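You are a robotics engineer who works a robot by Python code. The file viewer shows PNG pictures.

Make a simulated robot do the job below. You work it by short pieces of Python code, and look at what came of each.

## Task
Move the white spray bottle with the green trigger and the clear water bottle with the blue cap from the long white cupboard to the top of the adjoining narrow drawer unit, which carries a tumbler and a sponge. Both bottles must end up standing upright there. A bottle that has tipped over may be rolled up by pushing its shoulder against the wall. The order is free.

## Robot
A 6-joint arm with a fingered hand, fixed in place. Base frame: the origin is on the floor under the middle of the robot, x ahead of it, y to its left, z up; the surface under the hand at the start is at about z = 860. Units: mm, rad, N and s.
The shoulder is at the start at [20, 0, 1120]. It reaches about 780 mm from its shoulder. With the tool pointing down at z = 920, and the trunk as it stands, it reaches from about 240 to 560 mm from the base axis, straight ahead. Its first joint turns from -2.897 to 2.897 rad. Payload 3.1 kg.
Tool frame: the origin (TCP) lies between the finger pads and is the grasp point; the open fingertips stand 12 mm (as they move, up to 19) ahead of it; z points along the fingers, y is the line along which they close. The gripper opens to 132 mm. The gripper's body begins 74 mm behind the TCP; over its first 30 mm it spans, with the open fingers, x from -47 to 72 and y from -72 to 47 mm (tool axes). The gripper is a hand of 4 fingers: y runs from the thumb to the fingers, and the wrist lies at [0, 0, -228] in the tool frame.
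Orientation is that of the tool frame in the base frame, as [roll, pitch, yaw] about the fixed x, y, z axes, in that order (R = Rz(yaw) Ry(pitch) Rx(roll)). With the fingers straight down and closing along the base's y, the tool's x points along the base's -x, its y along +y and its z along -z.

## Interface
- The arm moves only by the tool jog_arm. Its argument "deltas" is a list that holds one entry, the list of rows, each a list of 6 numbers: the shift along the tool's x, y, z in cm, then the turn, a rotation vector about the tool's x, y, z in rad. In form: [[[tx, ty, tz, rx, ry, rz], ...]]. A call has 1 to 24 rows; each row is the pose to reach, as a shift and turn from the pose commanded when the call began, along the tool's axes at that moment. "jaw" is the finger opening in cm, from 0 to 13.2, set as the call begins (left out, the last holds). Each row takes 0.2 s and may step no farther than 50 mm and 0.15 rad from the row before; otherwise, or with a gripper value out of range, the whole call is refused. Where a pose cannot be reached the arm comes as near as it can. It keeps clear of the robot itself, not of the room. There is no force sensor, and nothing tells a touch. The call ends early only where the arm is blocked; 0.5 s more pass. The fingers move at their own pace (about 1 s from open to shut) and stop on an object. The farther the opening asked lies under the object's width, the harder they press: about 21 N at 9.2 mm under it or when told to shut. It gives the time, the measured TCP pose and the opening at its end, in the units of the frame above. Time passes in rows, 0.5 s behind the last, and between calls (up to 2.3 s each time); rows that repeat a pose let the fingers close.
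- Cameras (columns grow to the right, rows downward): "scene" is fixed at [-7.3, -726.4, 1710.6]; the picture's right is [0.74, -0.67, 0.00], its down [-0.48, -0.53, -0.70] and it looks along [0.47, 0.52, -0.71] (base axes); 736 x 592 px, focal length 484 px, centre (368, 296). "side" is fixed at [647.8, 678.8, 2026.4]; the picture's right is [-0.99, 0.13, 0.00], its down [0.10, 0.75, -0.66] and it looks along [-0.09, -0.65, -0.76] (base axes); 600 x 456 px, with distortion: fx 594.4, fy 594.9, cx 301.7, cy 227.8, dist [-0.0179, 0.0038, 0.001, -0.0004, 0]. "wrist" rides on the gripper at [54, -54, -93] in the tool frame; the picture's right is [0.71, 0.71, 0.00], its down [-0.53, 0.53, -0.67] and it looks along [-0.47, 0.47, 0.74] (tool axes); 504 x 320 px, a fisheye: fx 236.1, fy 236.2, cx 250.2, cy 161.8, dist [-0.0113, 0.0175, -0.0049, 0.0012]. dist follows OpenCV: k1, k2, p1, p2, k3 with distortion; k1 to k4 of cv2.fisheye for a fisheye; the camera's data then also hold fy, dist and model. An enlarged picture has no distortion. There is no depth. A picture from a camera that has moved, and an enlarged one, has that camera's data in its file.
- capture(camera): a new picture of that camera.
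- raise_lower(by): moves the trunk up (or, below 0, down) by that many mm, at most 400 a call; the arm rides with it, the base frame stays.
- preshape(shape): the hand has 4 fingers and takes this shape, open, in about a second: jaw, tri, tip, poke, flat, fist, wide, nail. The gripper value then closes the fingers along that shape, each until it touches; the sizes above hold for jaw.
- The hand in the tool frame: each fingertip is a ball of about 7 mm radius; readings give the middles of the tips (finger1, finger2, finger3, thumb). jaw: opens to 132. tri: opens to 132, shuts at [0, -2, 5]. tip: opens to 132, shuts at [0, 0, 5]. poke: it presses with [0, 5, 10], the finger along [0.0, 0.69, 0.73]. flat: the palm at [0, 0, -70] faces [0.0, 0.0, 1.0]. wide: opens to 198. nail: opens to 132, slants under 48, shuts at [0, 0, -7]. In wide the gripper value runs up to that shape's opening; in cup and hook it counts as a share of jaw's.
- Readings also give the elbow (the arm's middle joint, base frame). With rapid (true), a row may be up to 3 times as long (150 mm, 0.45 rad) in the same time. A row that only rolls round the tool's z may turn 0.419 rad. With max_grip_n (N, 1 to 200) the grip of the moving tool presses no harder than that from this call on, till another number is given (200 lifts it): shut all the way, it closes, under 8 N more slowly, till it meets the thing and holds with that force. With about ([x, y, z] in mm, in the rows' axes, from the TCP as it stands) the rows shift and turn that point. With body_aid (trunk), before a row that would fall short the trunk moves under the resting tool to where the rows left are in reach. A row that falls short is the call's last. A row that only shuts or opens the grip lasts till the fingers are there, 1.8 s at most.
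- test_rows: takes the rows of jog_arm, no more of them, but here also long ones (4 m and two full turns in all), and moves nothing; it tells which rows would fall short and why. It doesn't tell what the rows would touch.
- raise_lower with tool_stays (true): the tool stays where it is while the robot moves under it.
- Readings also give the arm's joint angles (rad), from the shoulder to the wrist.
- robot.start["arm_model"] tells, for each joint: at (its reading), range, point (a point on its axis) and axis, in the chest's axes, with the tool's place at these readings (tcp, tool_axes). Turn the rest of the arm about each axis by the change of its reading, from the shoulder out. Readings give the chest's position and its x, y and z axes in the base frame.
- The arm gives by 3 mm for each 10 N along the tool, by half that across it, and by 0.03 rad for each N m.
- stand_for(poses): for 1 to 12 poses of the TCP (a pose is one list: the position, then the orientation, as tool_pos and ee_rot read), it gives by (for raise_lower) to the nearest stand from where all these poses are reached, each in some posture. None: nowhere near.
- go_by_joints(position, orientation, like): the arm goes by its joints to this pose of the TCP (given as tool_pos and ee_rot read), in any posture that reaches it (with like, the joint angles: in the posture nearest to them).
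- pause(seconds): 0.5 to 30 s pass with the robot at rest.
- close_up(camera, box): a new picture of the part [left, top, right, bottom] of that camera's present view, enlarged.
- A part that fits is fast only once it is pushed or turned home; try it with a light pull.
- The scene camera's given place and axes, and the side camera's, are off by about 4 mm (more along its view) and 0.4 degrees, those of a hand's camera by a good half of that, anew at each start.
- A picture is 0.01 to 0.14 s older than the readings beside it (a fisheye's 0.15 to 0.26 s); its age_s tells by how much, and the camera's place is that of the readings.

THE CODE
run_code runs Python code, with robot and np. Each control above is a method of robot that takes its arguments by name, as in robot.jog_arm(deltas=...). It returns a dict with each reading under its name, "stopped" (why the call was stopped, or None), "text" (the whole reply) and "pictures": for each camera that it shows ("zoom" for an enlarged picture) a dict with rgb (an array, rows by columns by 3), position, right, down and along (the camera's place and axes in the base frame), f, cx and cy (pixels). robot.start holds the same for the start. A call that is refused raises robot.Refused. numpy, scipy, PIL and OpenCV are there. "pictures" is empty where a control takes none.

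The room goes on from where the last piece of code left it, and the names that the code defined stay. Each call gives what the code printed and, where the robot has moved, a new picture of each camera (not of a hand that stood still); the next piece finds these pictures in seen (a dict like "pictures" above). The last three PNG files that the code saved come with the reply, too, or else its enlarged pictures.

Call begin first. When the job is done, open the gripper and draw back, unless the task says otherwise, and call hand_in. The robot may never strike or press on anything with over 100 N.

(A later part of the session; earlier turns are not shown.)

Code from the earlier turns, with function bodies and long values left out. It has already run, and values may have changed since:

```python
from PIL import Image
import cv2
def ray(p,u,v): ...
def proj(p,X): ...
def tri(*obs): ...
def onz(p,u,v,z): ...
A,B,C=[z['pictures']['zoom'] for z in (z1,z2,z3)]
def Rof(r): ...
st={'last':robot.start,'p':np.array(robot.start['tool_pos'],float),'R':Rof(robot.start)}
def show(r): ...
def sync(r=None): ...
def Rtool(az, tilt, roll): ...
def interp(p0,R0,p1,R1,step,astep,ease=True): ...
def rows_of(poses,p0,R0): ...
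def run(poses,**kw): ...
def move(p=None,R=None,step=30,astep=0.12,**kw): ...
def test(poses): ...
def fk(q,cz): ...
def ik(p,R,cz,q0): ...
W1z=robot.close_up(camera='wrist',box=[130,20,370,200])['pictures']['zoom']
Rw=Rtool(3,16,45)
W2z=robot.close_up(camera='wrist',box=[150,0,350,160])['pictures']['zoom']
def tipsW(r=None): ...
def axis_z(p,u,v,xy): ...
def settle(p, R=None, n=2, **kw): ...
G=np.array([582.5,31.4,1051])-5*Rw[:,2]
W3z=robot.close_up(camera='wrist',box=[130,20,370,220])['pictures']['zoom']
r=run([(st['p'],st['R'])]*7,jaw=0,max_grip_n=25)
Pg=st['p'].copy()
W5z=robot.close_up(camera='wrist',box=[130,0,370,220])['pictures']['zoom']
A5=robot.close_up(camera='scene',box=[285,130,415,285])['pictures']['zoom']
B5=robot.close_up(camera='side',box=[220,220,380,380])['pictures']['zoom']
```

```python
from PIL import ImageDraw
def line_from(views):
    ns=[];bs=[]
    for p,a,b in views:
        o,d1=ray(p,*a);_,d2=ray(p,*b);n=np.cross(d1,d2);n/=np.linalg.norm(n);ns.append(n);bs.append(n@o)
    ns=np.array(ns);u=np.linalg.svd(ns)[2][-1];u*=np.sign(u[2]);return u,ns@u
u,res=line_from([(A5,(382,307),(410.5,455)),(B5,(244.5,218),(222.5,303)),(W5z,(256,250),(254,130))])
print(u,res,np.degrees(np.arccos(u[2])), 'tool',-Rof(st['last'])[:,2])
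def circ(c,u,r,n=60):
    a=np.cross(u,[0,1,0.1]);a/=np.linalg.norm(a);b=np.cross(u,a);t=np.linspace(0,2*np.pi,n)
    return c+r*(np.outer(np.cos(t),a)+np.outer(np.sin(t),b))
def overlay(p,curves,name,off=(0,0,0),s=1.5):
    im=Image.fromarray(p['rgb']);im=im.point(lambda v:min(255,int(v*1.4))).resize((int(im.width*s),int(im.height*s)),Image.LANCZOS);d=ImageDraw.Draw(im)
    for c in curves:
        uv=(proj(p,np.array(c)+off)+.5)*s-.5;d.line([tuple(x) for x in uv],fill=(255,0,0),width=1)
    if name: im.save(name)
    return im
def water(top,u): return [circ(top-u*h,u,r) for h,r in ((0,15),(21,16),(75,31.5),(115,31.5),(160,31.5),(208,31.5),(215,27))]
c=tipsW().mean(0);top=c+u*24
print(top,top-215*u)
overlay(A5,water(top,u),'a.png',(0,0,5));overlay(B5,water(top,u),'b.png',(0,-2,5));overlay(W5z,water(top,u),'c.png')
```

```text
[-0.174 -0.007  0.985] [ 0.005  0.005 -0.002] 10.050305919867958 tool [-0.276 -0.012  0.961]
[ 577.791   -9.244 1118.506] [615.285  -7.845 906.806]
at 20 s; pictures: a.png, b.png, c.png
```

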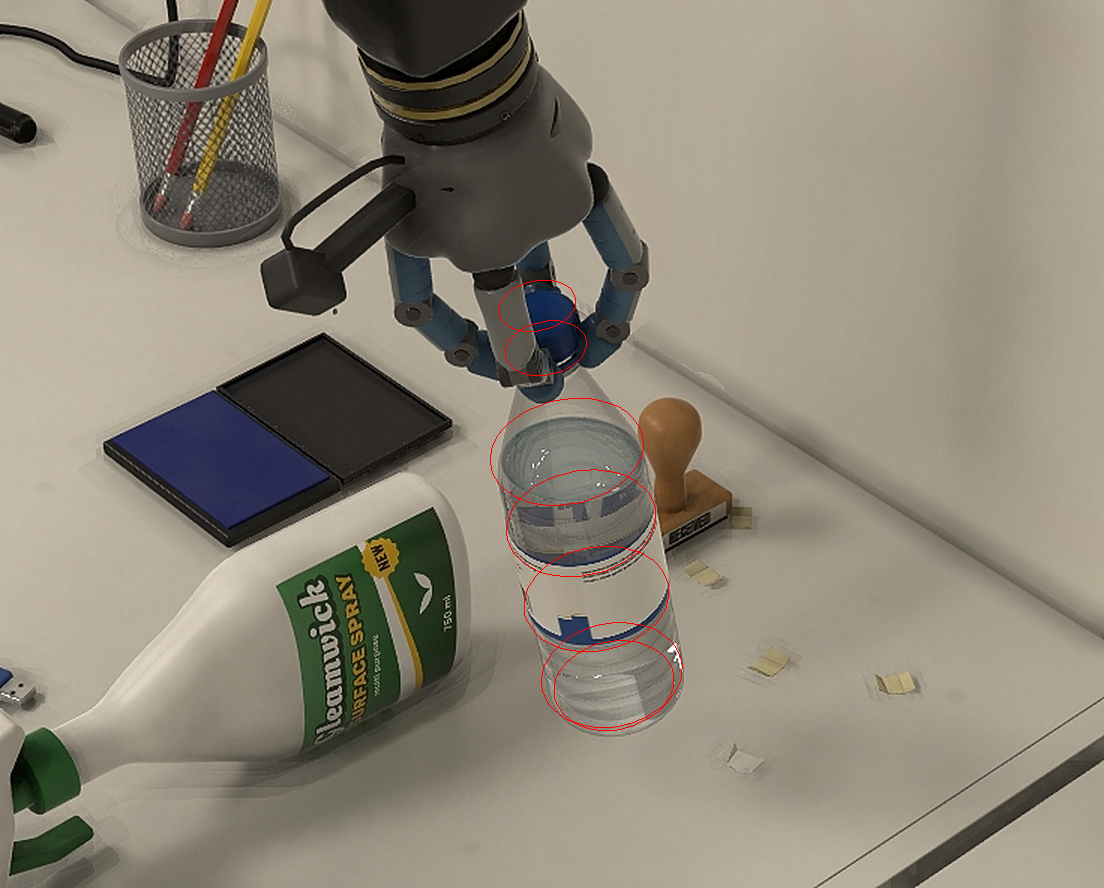

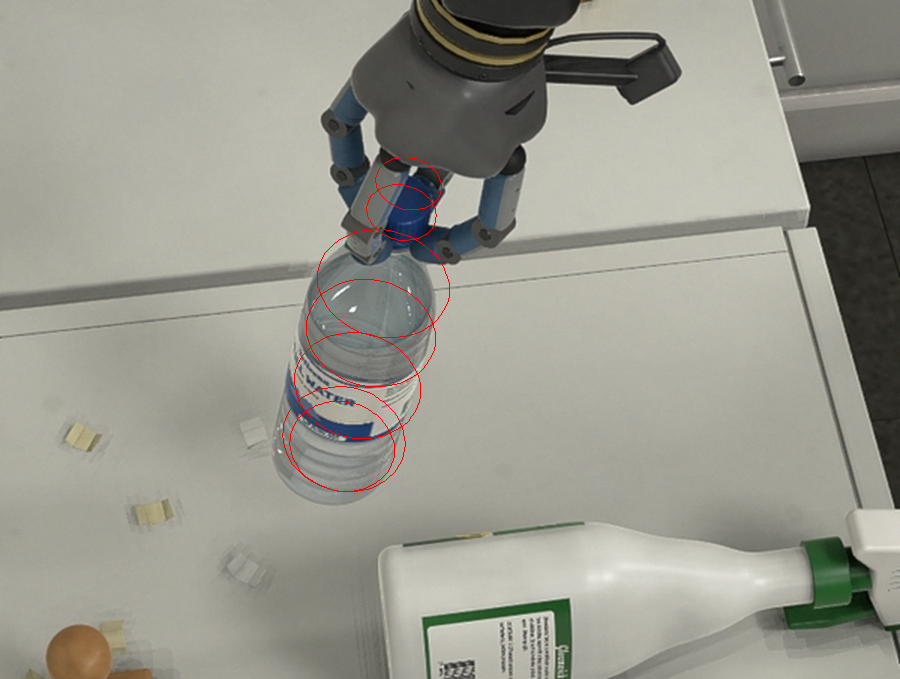

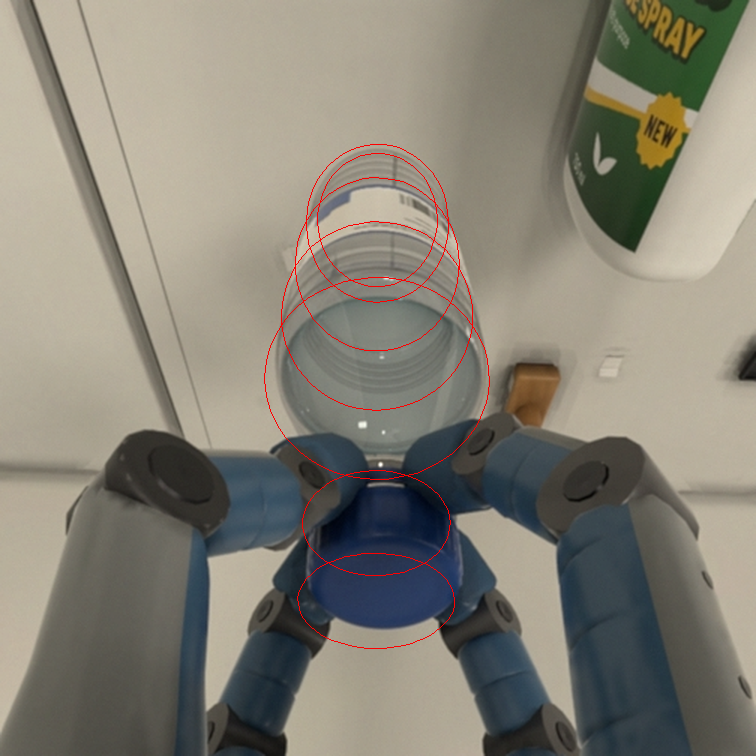

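```python
az=np.degrees(np.arctan2(-228,510))
move([545,-60,1102],Rtool(-6,7,45),step=18,astep=.04)
move([510,-228,1098],Rtool(az,5,45),step=20,astep=.05)
st['last']=robot.pause(seconds=1)
W6z=robot.close_up(camera='wrist',box=[130,0,370,220])['pictures']['zoom']
A6=robot.close_up(camera='scene',box=[345,210,475,365])['pictures']['zoom']
B6=robot.close_up(camera='side',box=[240,130,390,280])['pictures']['zoom']
```

```text
t 22.0 pos [544.7, -60.9, 1104.9] rot [3.054, 0.09, 2.246] w 22.9 stopped None
  q [0.119, 0.845, 0.0, 1.014, -0.002, 1.155, -0.799] chest z 1217.8 tips [[15.5, -0.3, 3.5], [0.2, 15.5, 4.1], [-14.8, 0.7, 3.7], [0.0, -14.2, 3.0]]
  err [-0.3 -0.9  2.9] [-0.002 -0.003 -0.002]
t 25.9 pos [510.0, -228.4, 1098.9] rot [3.076, 0.062, 1.932] w 23.0 stopped None
  q [0.442, 0.974, 0.0, 0.789, 0.007, 1.288, -0.806] chest z 1218.2 tips [[15.5, -0.3, 3.5], [0.2, 15.5, 4.1], [-15.0, 0.2, 4.1], [0.0, -14.2, 3.0]]
  err [ 0.  -0.4  0.9] [ 0.001 -0.004 -0.002]
at 27 s; pictures: scene, wrist, side, 038_zoom.png, 039_zoom.png, 040_zoom.png
```

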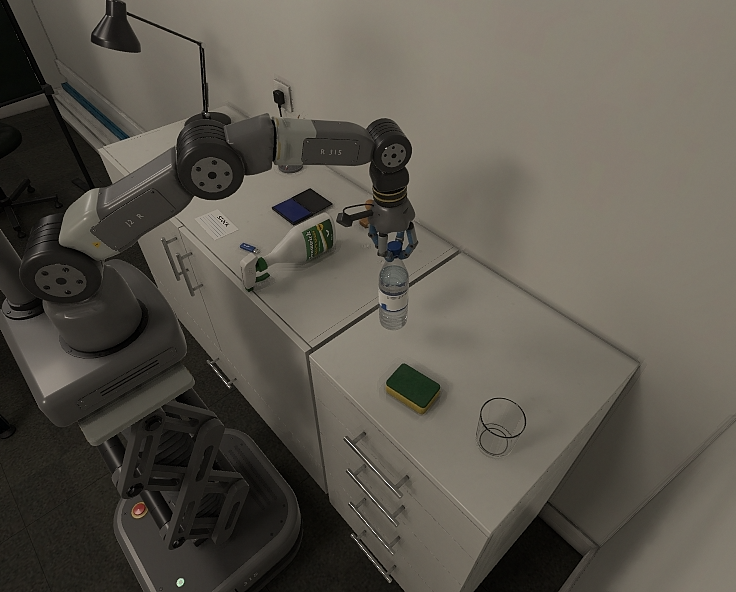

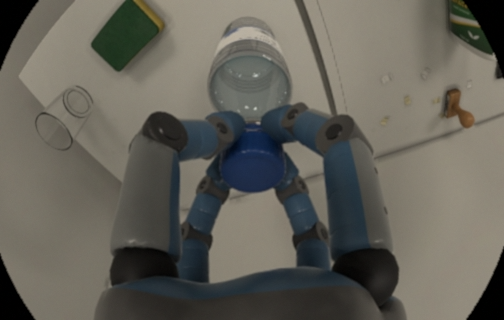

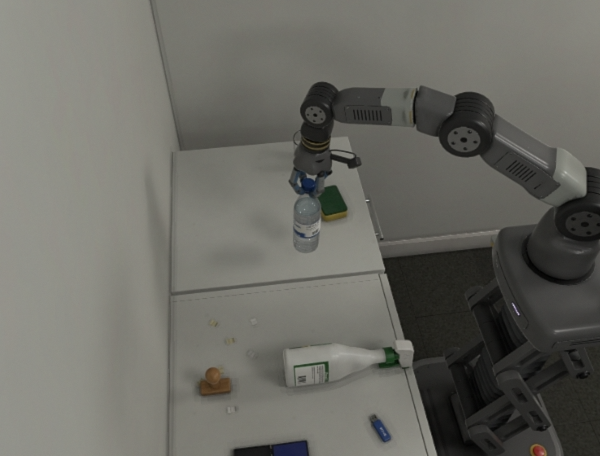

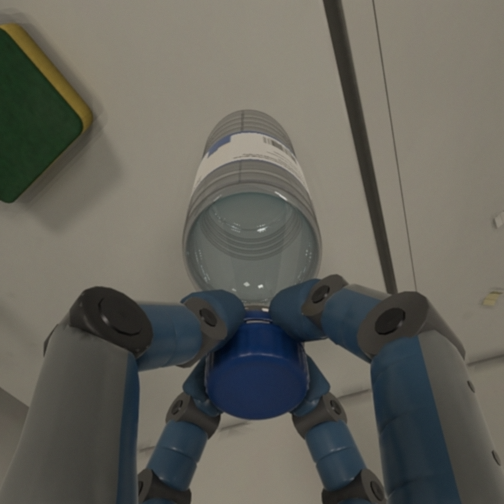

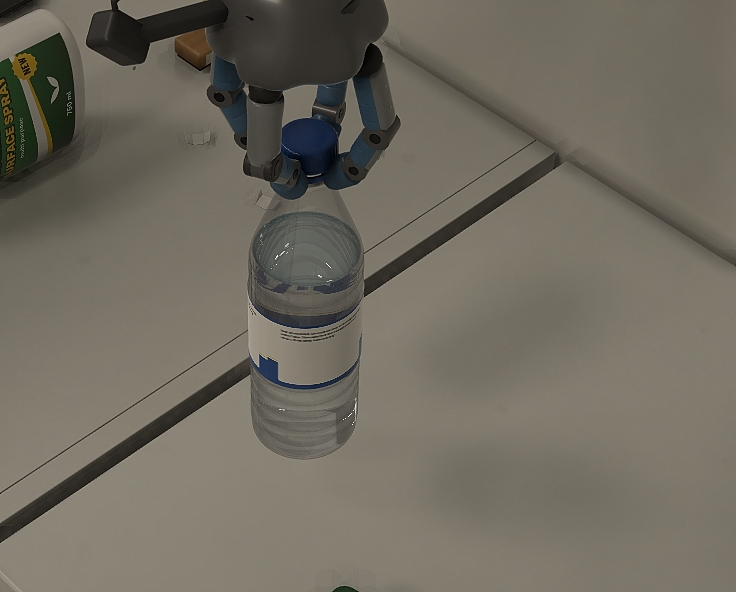

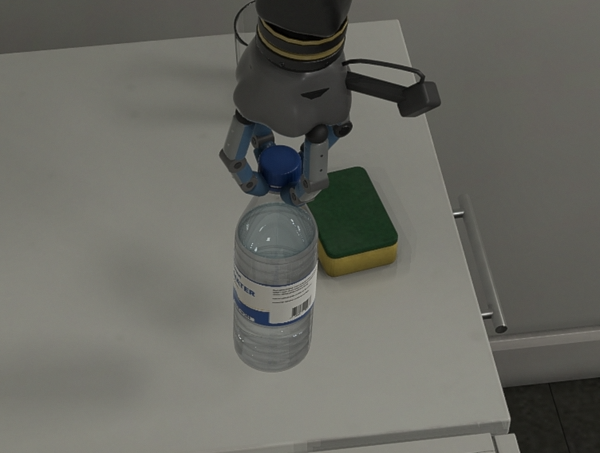

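```python
u,res=line_from([(A6,(306.5,270),(305,410)),(B6,(276,255),(273.5,335)),(W6z,(252,250),(249,140))])
print(u,res,np.degrees(np.arccos(u[2])))
u0,res=line_from([(A,(490.5,210),(495.5,360)),(B,(130.5,135),(133,210)),(W2z,(256,195),(256,60))]);print('standing ref',u0,res)
print('cap now',tri((A6,309,134),(B6,279,161)),'ref',tri((A,483,88),(B,128,60)))
print('cap wrist',axis_z(W6z,256,386,tipsW().mean(0)[:2]))
print('bottom now',axis_z(A6,305,459,np.array([510,-228])),'ref',axis_z(A,497,401,[582.5,31]))
# heights of the two tops at the seam
a=robot.close_up(camera='scene',box=[290,325,350,375])['pictures']['zoom']
b=robot.close_up(camera='side',box=[355,245,415,295])['pictures']['zoom']
c=robot.close_up(camera='scene',box=[430,225,490,275])['pictures']['zoom']
```

```text
[-0.015  0.022  1.   ] [-0.004 -0.004  0.003] 1.518273000373176
standing ref [ 0.008 -0.004  1.   ] [ 0.006  0.004 -0.003]
cap now (array([ 512.655, -226.406, 1117.41 ]), [0.7, 0.7]) ref (array([ 583.218,   30.845, 1080.616]), [0.9, 0.9])
cap wrist [ 510.512 -227.321 1110.601]
bottom now [ 515.122 -233.428  870.322] ref [581.286  31.943 841.197]
at 27 s; pictures: 042_zoom.png, 043_zoom.png, 044_zoom.png
```

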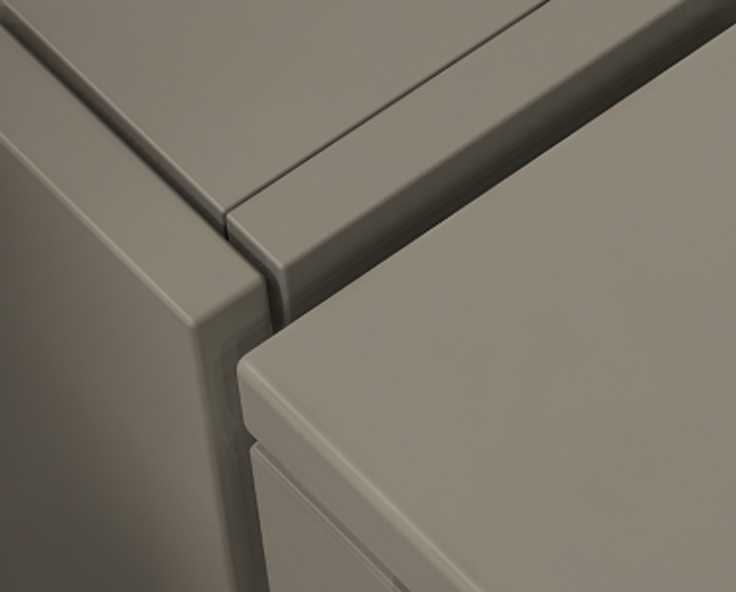

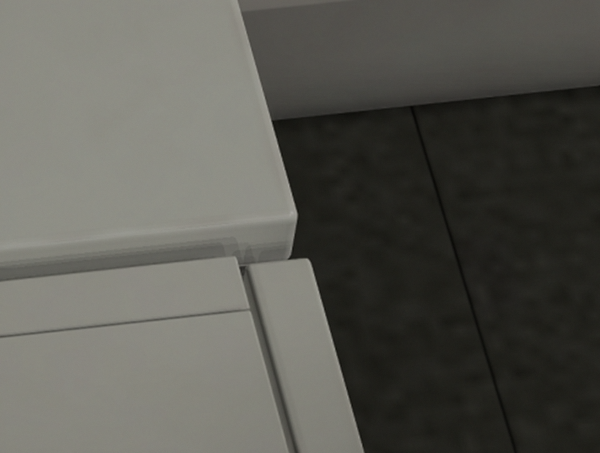

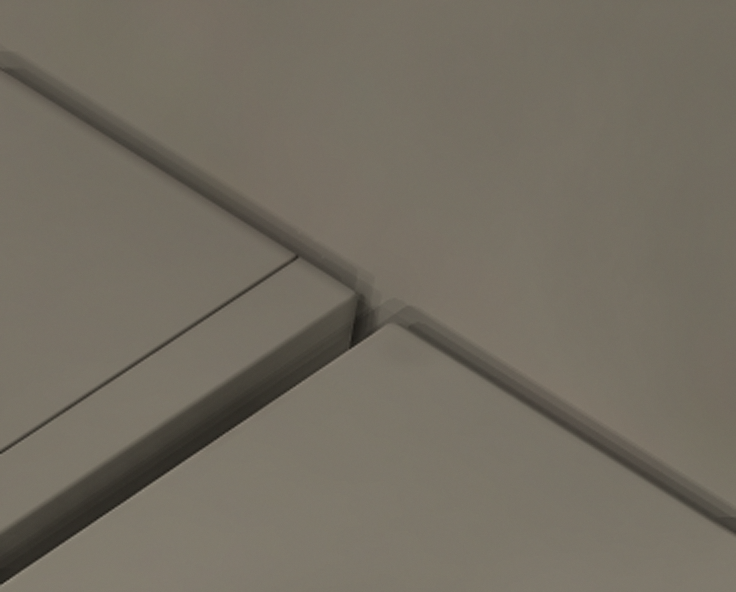

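```python
print('cupboard corner',tri((a,192,324),(b,311,260)),'unit corner',tri((a,244,362),(b,295,213)))
Rp=Rtool(az,3,45)
move([510,-228,1070],Rp,step=8)
W7z=robot.close_up(camera='wrist',box=[130,0,370,220])['pictures']['zoom']
A7=robot.close_up(camera='scene',box=[345,210,475,365])['pictures']['zoom']
B7=robot.close_up(camera='side',box=[240,130,390,280])['pictures']['zoom']
```

```text
cupboard corner (array([ 330.393, -146.215,  864.603]), [0.7, 0.7]) unit corner (array([ 331.571, -160.89 ,  866.308]), [0.7, 0.7])
t 28.8 pos [507.3, -229.5, 1070.4] rot [3.103, 0.037, 1.934] w 23.1 stopped None
  q [0.443, 1.035, 0.0, 0.771, 0.005, 1.278, -0.806] chest z 1218.2 tips [[15.5, -0.3, 3.5], [-0.6, 14.7, 4.0], [-15.0, 0.2, 4.1], [0.0, -14.2, 3.0]]
  err [-2.7 -1.5  0.4] [ 0.001 -0.001 -0.001]
at 29 s; pictures: scene, wrist, side, 046_zoom.png, 047_zoom.png, 048_zoom.png
```

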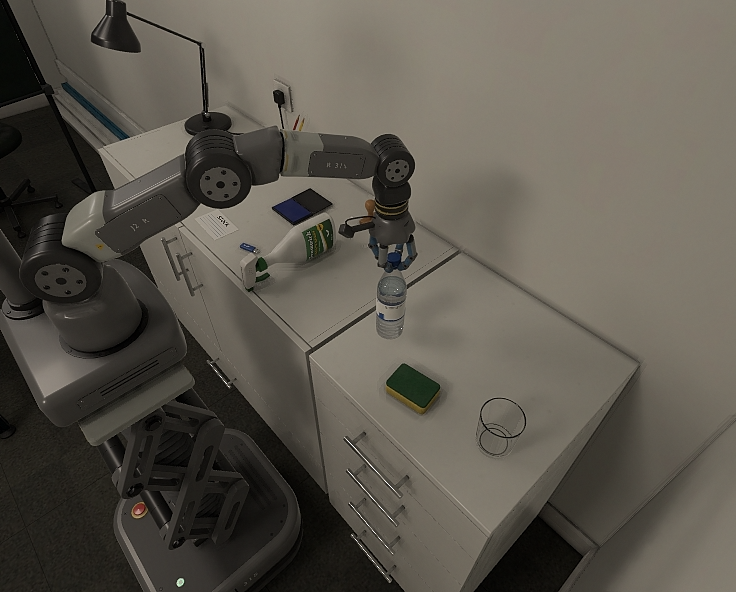

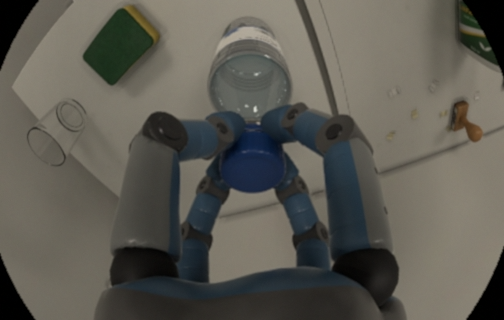

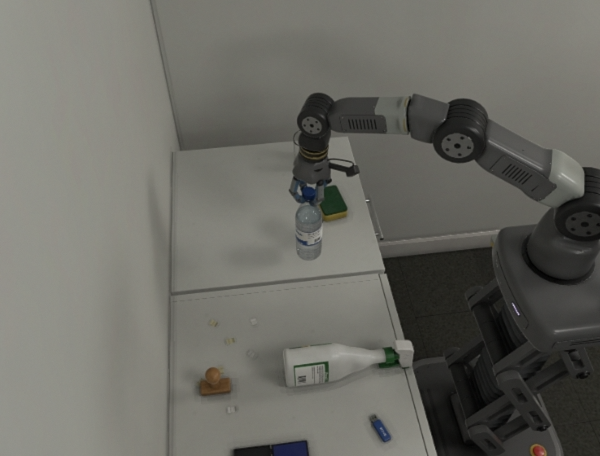

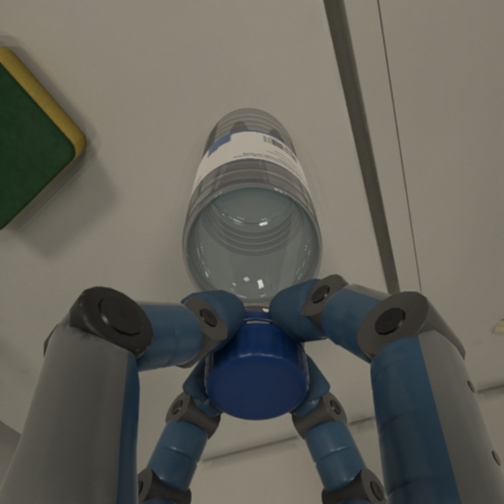

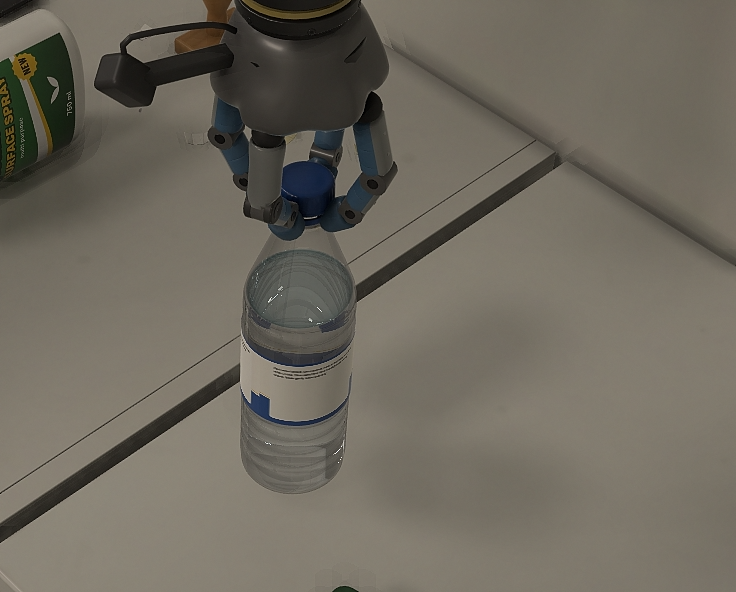

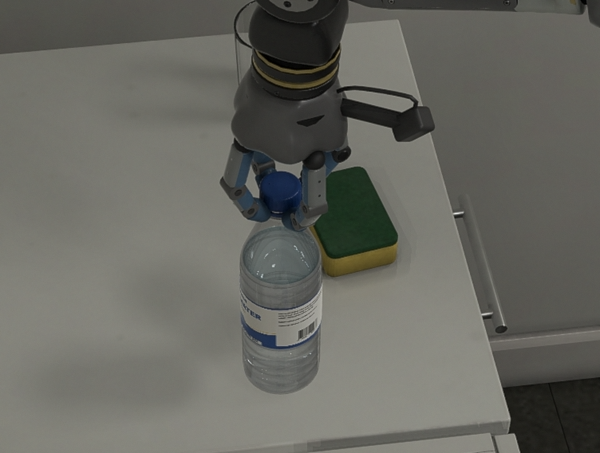

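```python
u,res=line_from([(A7,(300,310),(293.5,450)),(B7,(280.5,280),(281,360)),(W7z,(252,250),(249,140))])
print(u,res,np.degrees(np.arccos(u[2])))
def capc(p):
    im=p['rgb'].astype(float);m=(im[...,2]>1.9*im[...,0])&(im[...,2]>1.45*im[...,1])&(im[...,2]>35)
    n,l,s,c=cv2.connectedComponentsWithStats(m.astype(np.uint8));i=1+np.argmax(s[1:,4]);return c[i],s[i]
for z in (1066,1063,1060,1058):
    r=run([(np.array([510,-228,z]),Rp)]*2)
    a=robot.close_up(camera='scene',box=[345,210,475,365])['pictures']['zoom']
    w=robot.close_up(camera='wrist',box=[130,0,370,220])['pictures']['zoom']
    print(z,r['tool_pos'],r['ee_rot'],r['gripper_width'],capc(a),capc(w))
Image.fromarray(a['rgb']).save('a.png');Image.fromarray(w['rgb']).save('c.png')
Image.fromarray(robot.close_up(camera='side',box=[240,130,390,280])['pictures']['zoom']['rgb']).save('b.png')
```

```text
[0.011 0.009 1.   ] [-0.004 -0.003  0.002] 0.8236591640927351
1066 [508.4, -229.3, 1067.2] [3.1, 0.036, 1.934] 24.1 (array([306.98 , 187.441]), array([ 281,  167,   53,   51, 1757], dtype=int32)) (array([258.066, 374.265]), array([ 208,  322,   99,   97, 6868], dtype=int32))
1063 [509.4, -229.6, 1063.6] [3.1, 0.036, 1.934] 24.1 (array([307.811, 191.563]), array([ 283,  171,   52,   52, 1748], dtype=int32)) (array([258.115, 374.032]), array([ 208,  323,   98,   96, 6914], dtype=int32))
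1060 [509.9, -229.6, 1062.9] [3.101, 0.04, 1.933] 24.2 (array([307.959, 193.737]), array([ 283,  173,   52,   52, 1740], dtype=int32)) (array([257.999, 374.674]), array([ 208,  323,   98,   96, 6865], dtype=int32))
1058 [509.5, -229.8, 1062.5] [3.098, 0.039, 1.934] 24.2 (array([308.122, 195.118]), array([ 283,  174,   52,   53, 1785], dtype=int32)) (array([257.75 , 375.102]), array([ 207,  322,   99,   98, 6948], dtype=int32))
at 33 s; pictures: scene, wrist, side, a.png, c.png, b.png
```

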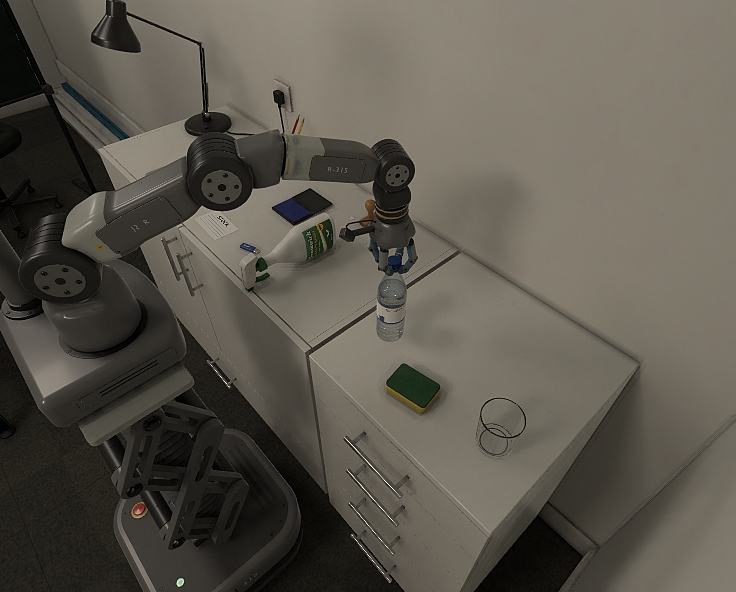

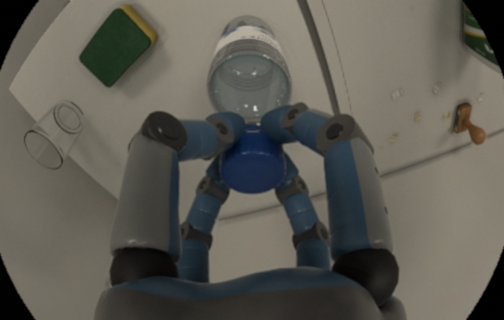

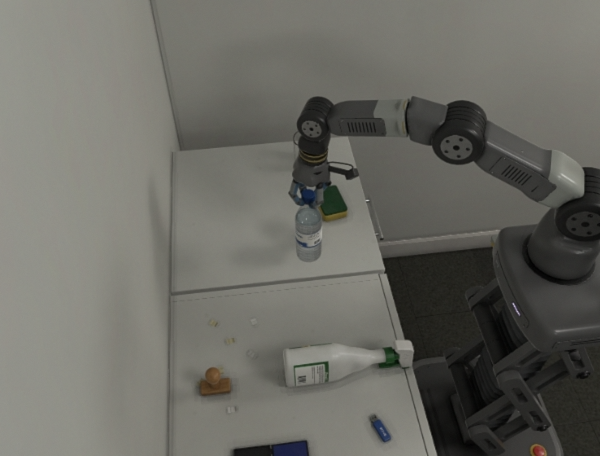

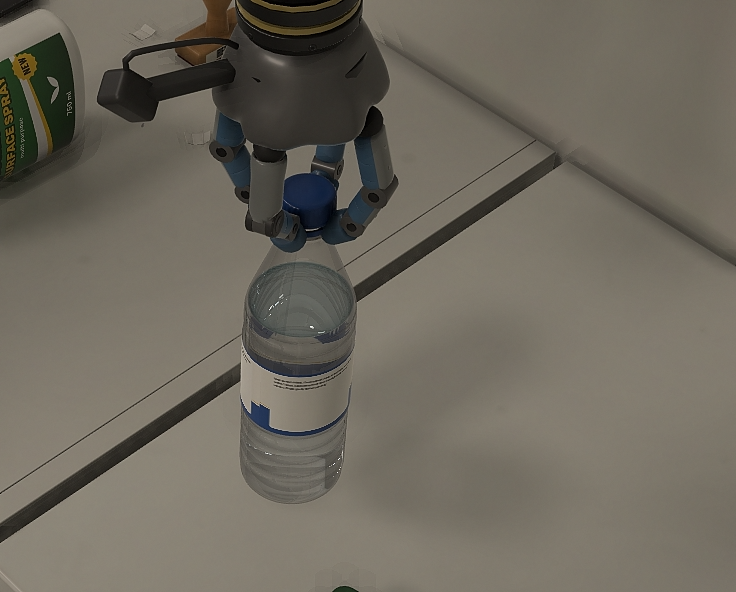

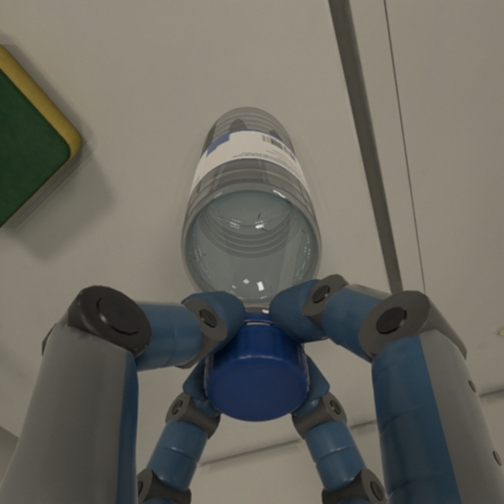

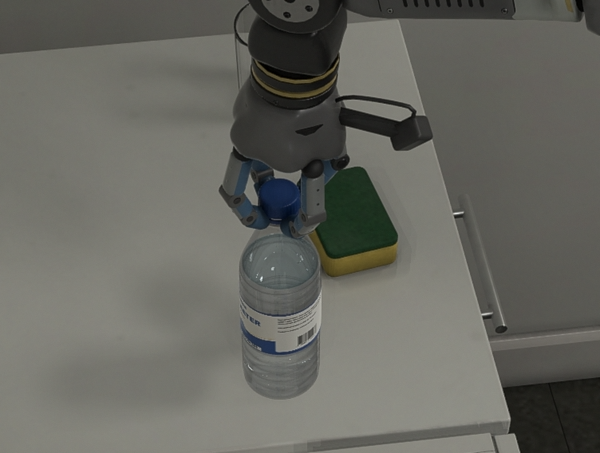

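```python
r=run([(np.array([510,-228.5,1060.5]),Rp)]*2)
r=run([(st['p'],st['R'])]*4,jaw=4.0);show(r)
r=run([(st['p'],st['R'])]*4,jaw=9.0);show(r)
move([508,-227,1115],Rtool(az,8,45),step=12)
move([470,-200,1180],Rtool(az,8,45),step=20)
a=robot.close_up(camera='scene',box=[345,210,475,365])['pictures']['zoom']
b=robot.close_up(camera='side',box=[240,130,390,280])['pictures']['zoom']
```

```text
t 35.4 pos [509.1, -230.1, 1060.3] rot [3.099, 0.037, 1.934] w 40.5 stopped None
  q [0.442, 1.054, 0.0, 0.77, 0.005, 1.262, -0.806] chest z 1218.7 tips [[25.8, 0.0, 5.2], [-0.2, 27.2, 5.0], [-27.5, 0.2, 4.8], [-0.2, -26.8, 5.0]]
t 37.0 pos [509.0, -230.2, 1060.3] rot [3.099, 0.037, 1.934] w 88.5 stopped None
  q [0.442, 1.054, 0.0, 0.77, 0.005, 1.262, -0.806] chest z 1218.7 tips [[51.2, 0.4, 6.1], [0.0, 51.4, 4.8], [-51.8, 0.2, 4.7], [-0.1, -51.0, 4.9]]
t 38.9 pos [506.8, -228.2, 1114.4] rot [3.042, 0.093, 1.929] w 88.5 stopped None
  q [0.443, 0.88, 0.0, 0.909, 0.009, 1.213, -0.808] chest z 1218.7 tips [[51.2, 0.4, 6.1], [0.0, 51.4, 4.8], [-51.8, 0.2, 4.7], [-0.1, -51.0, 4.9]]
  err [-1.2 -1.2 -0.6] [ 0.005  0.001 -0.002]
t 40.5 pos [466.8, -200.2, 1180.9] rot [3.042, 0.095, 1.929] w 88.5 stopped None
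  q [0.422, 0.613, 0.0, 1.145, 0.005, 1.243, -0.787] chest z 1218.7 tips [[51.2, 0.4, 6.1], [0.0, 51.4, 4.8], [-51.8, 0.2, 4.7], [-0.1, -51.0, 4.9]]
  err [-3.2 -0.2  0.9] [ 0.004  0.001 -0.002]
at 41 s; pictures: scene, wrist, side, 069_zoom.png, 070_zoom.png
```

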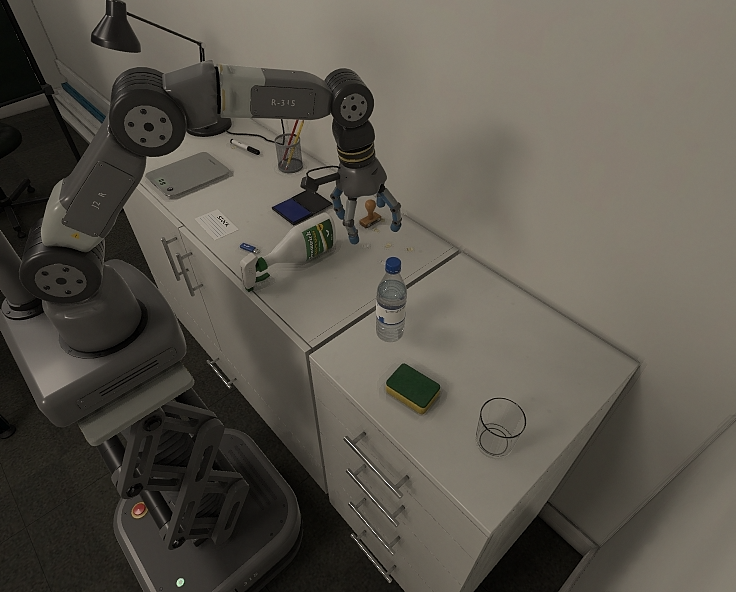

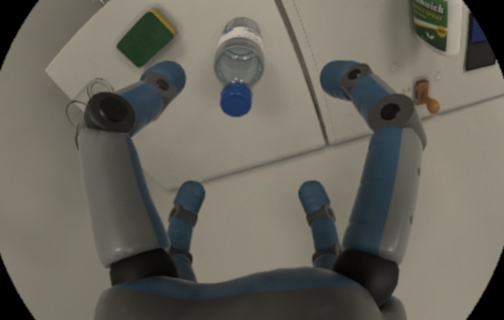

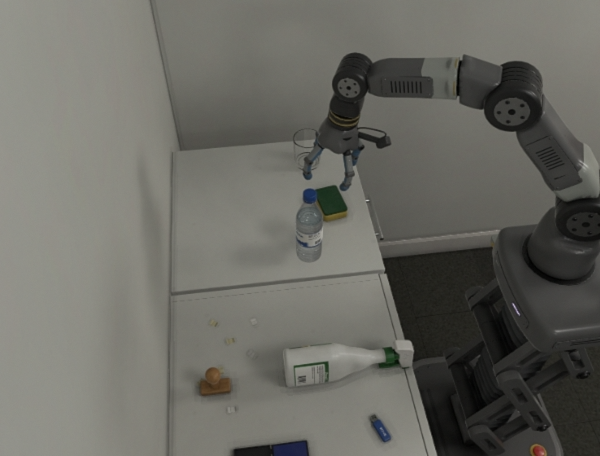

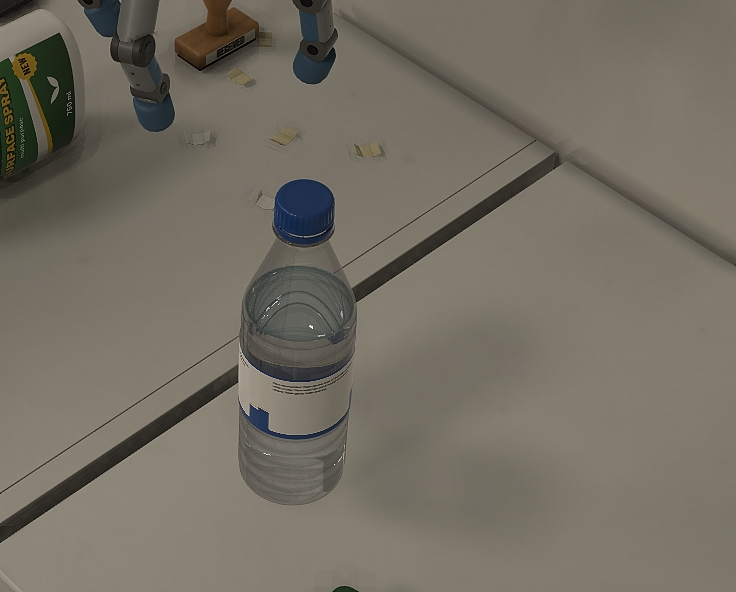

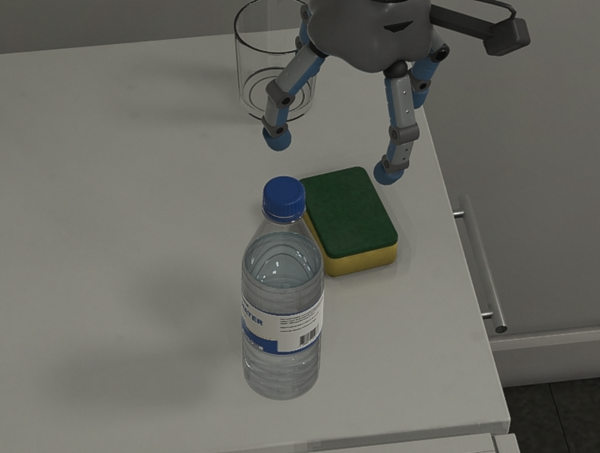

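```python
WB=tri((a,305,198),(b,284,193))[0];print('water cap',WB)
move([400,0,1180],Rtool(0,0,45),jaw=13.2)
move([385,97,1100],Rtool(0,-8,45))
V1=robot.close_up(camera='wrist',box=[140,0,360,220])['pictures']['zoom']
move([490,20,1060],Rtool(0,0,-45))
V2=robot.close_up(camera='wrist',box=[90,0,420,240])['pictures']['zoom']
SA=robot.close_up(camera='scene',box=[230,200,350,300])['pictures']['zoom']
```

```text
water cap [ 508.061 -230.327 1079.939]
t 43.8 pos [401.1, -1.0, 1180.7] rot [3.141, 0.0, 2.35] w 131.9 stopped None
  q [0.007, 0.297, 0.0, 1.628, 0.002, 1.213, -0.787] chest z 1218.3 tips [[72.9, -0.1, 4.8], [-0.4, 72.6, 5.4], [-72.8, -0.3, 5.8], [0.2, -72.9, 5.8]]
  err [ 1.1 -1.   0.7] [ 0.    -0.    -0.006]
t 45.5 pos [385.0, 97.5, 1100.1] rot [-3.042, -0.096, 2.348] w 131.9 stopped None
  q [-0.239, 0.497, 0.0, 1.642, 0.037, 1.136, -0.562] chest z 1218.3 tips [[72.9, -0.1, 4.8], [-0.4, 72.6, 5.4], [-72.8, -0.3, 5.8], [0.2, -72.9, 5.8]]
  err [0.  0.5 0.1] [-0.002 -0.001 -0.003]
t 49.9 pos [489.8, 18.8, 1060.5] rot [-3.141, -0.001, -2.359] w 131.9 stopped None
  q [-0.038, 0.77, 0.0, 1.311, 0.0, 1.059, -2.316] chest z 1218.3 tips [[72.9, -0.1, 4.8], [-0.4, 72.6, 5.4], [-72.8, -0.3, 5.8], [0.2, -72.9, 5.8]]
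  err [-0.2 -1.2  0.5] [-0.001  0.    -0.003]
at 50 s; pictures: scene, wrist, side, 074_zoom.png, 076_zoom.png, 077_zoom.png
```

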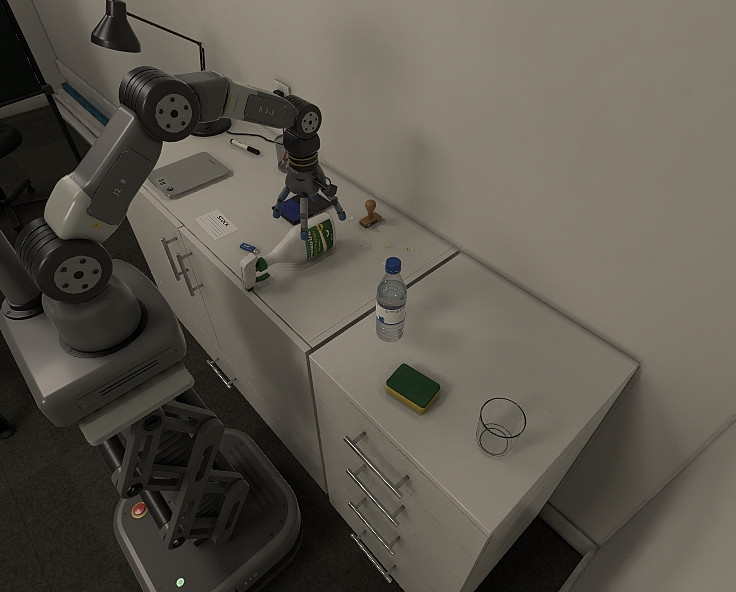

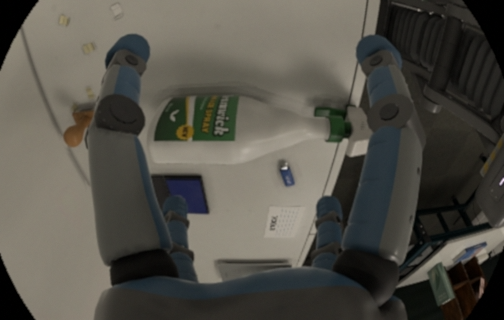

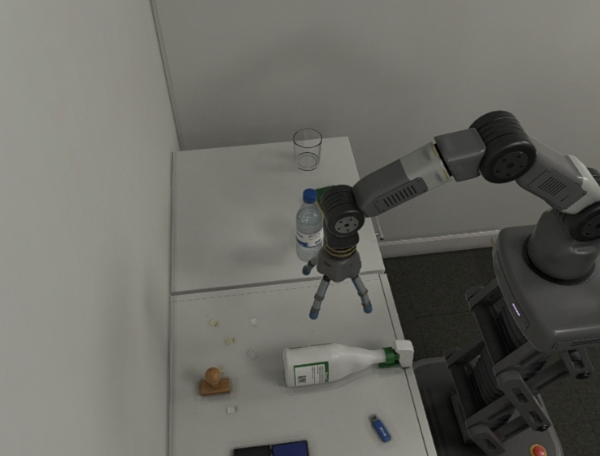

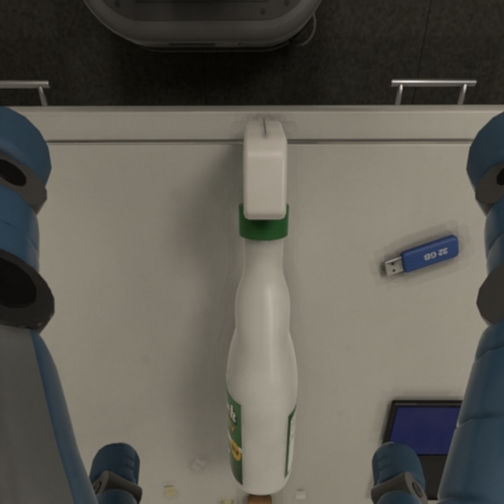

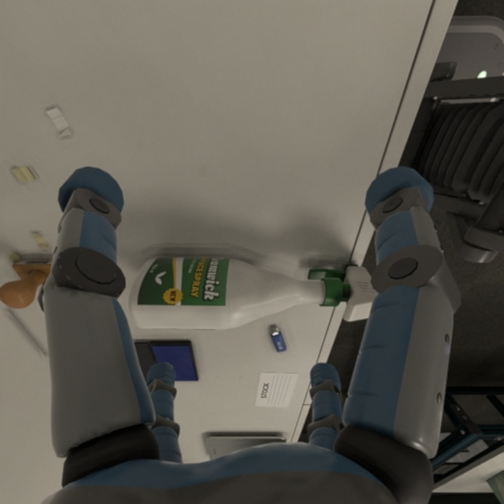

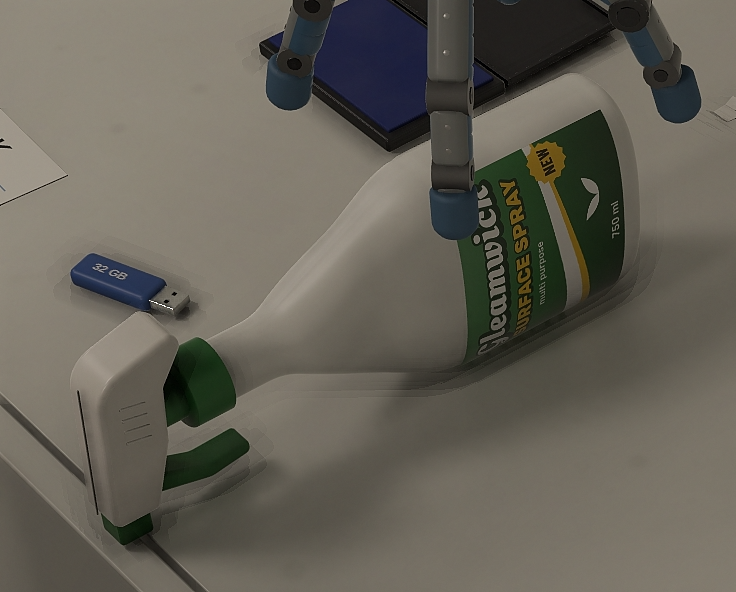

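```python
V2b=robot.close_up(camera='wrist',box=[130,40,380,220])['pictures']['zoom']
print('collar',tri((V1,264,220),(V2,333,291),(C,370,145)))
print('NEW',tri((V2,173,296),(C,188,304),(W2z,361,117)))
print('leaf',tri((V2,158,278),(C,169,293),(W2z,335,140)))
for uv in [(226,385),(297,385),(234,325),(291,325),(245,250),(284,250),(231,465),(291,465),(239,220),(289,220)]: print(uv,onz(V1,*uv,915))
def spray(base,u,w,a=49,b=29,n=2.6):
    # u along the axis, w along the wide way
    v=np.cross(u,w);t=np.linspace(0,2*np.pi,61);out=[]
    for h,aa,bb,nn in ((2,a-3,b-3,n),(12,a,b,n),(60,a,b,n),(115,a,b,n),(170,24,19,2),(195,14,14,2),(208,17,17,2),(224,17,17,2)):
        c,s=np.cos(t),np.sin(t)
        out.append(base+u*h+np.outer(aa*np.sign(c)*abs(c)**(2/nn),w)+np.outer(bb*np.sign(s)*abs(s)**(2/nn),v))
    out.append([base,base+u*270]);return out
def unit(v): v=np.array(v,float);return v/np.linalg.norm(v)
Sb=np.array([604,96,909.]);Su=unit([-1,0.01,0.035]);Sw=unit(np.array([0,0,1])-Su*Su[2])
overlay(V1,spray(Sb,Su,Sw),'a.png',s=2);overlay(V2b,spray(Sb,Su,Sw),'b.png',s=2);overlay(SA,spray(Sb,Su,Sw),'c.png',(0,0,5))
```

```text
collar (array([384.691, 101.857, 914.45 ]), [5.4, 4.4, 3.3])
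NEW (array([559.908,  81.726, 954.96 ]), [2.7, 2.7, 0.3])
leaf (array([580.634,  76.322, 927.792]), [2.1, 2.4, 1.9])
(226, 385) [521.581  76.108 915.   ]
(297, 385) [521.694 136.781 915.   ]
(234, 325) [464.969  84.428 915.   ]
(291, 325) [465.042 128.736 915.   ]
(245, 250) [407.127  93.626 915.   ]
(284, 250) [407.166 120.866 915.   ]
(231, 465) [617.255  77.481 915.   ]
(291, 465) [617.386 136.581 915.   ]
(239, 220) [387.139  89.824 915.   ]
(289, 220) [387.184 123.384 915.   ]
at 50 s; pictures: a.png, b.png, c.png
```

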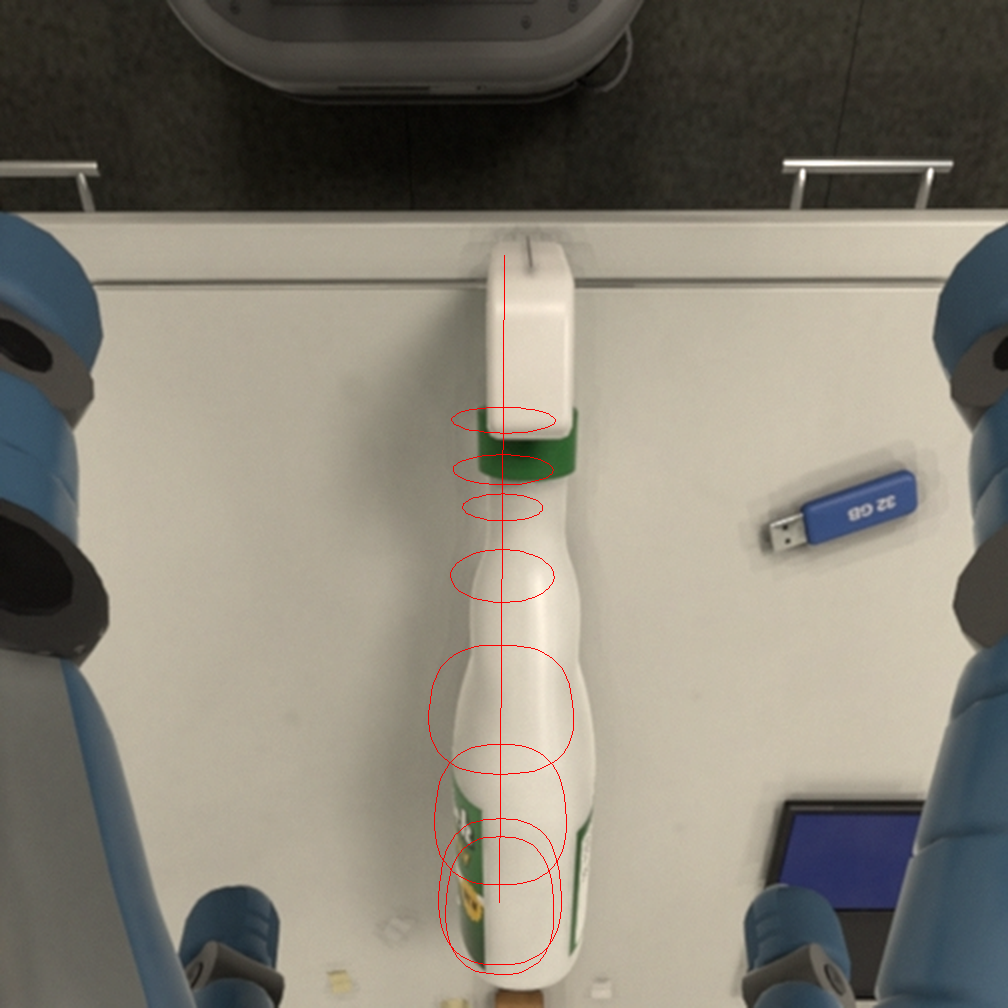

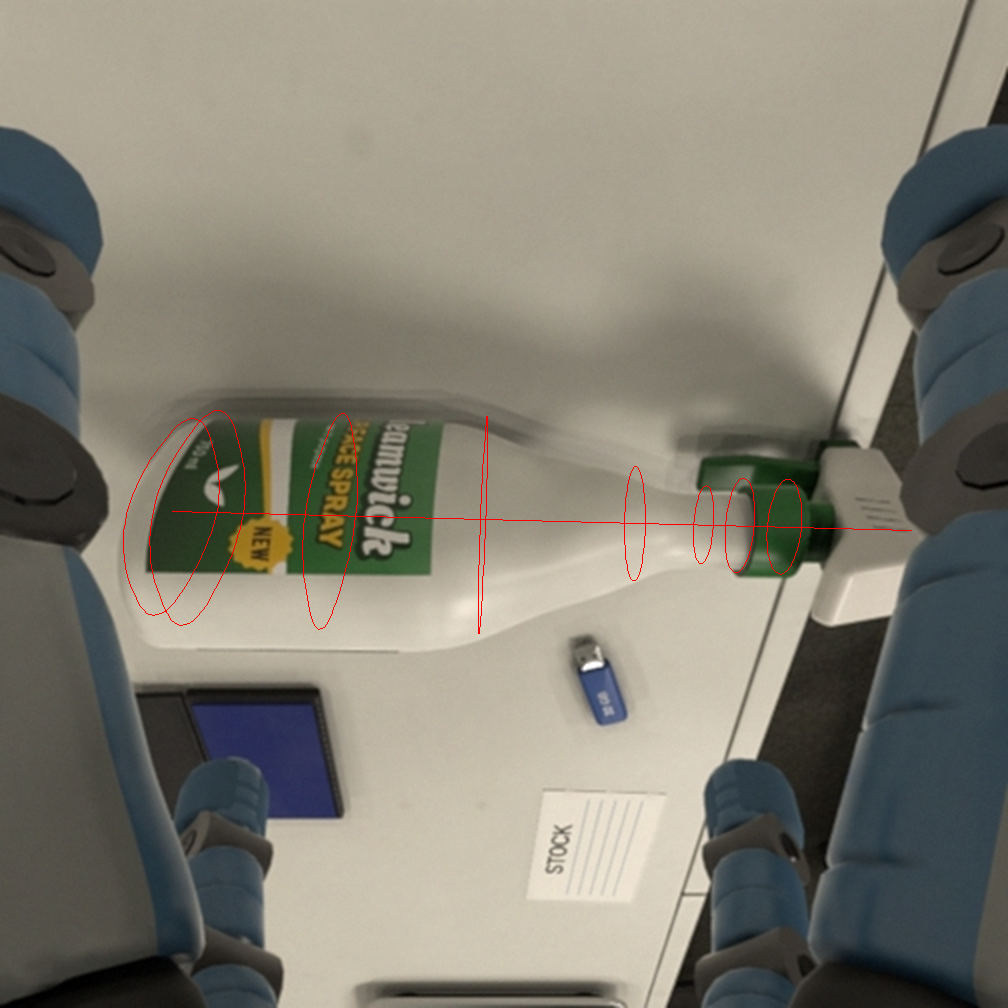

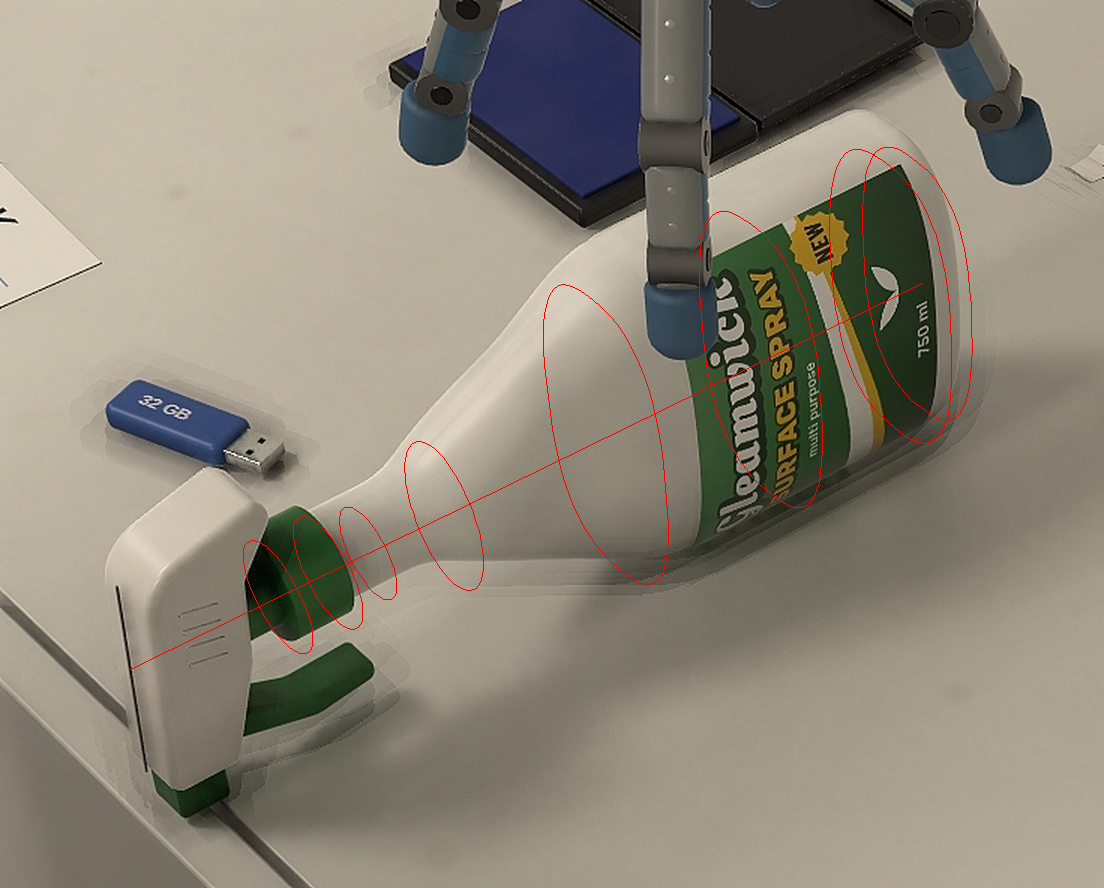

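```python
def spray(base,u,w,a=55,b=29,n=2.6):
    v=np.cross(u,w);t=np.linspace(0,2*np.pi,61);out=[]
    for h,aa,bb,nn in ((1,a-4,b-4,n),(10,a,b,n),(60,a,b,n),(105,a,b,n),(195,14,14,2),(208,17,17,2),(224,17,17,2)):
        c,s=np.cos(t),np.sin(t)
        out.append(base+u*h+np.outer(aa*np.sign(c)*abs(c)**(2/nn),w)+np.outer(bb*np.sign(s)*abs(s)**(2/nn),v))
    out.append([base,base+u*270]);return out
Sb=np.array([606,105.5,915.]);Su=unit([-1,0.0,0.0]);Sw=unit(np.array([0,0,1])-Su*Su[2])
i1=overlay(V1,spray(Sb,Su,Sw),None,s=1.5);i2=overlay(V2b,spray(Sb,Su,Sw),None,s=1.5)
im=Image.new('RGB',(1512,756));im.paste(i1,(0,0));im.paste(i2,(756,0));im.save('a.png')
overlay(SA,spray(Sb,Su,Sw),'b.png',(0,0,5));overlay(B,spray(Sb,Su,Sw),'c.png',(0,-2,5))
```

```text
at 50 s; pictures: a.png, b.png, c.png
```

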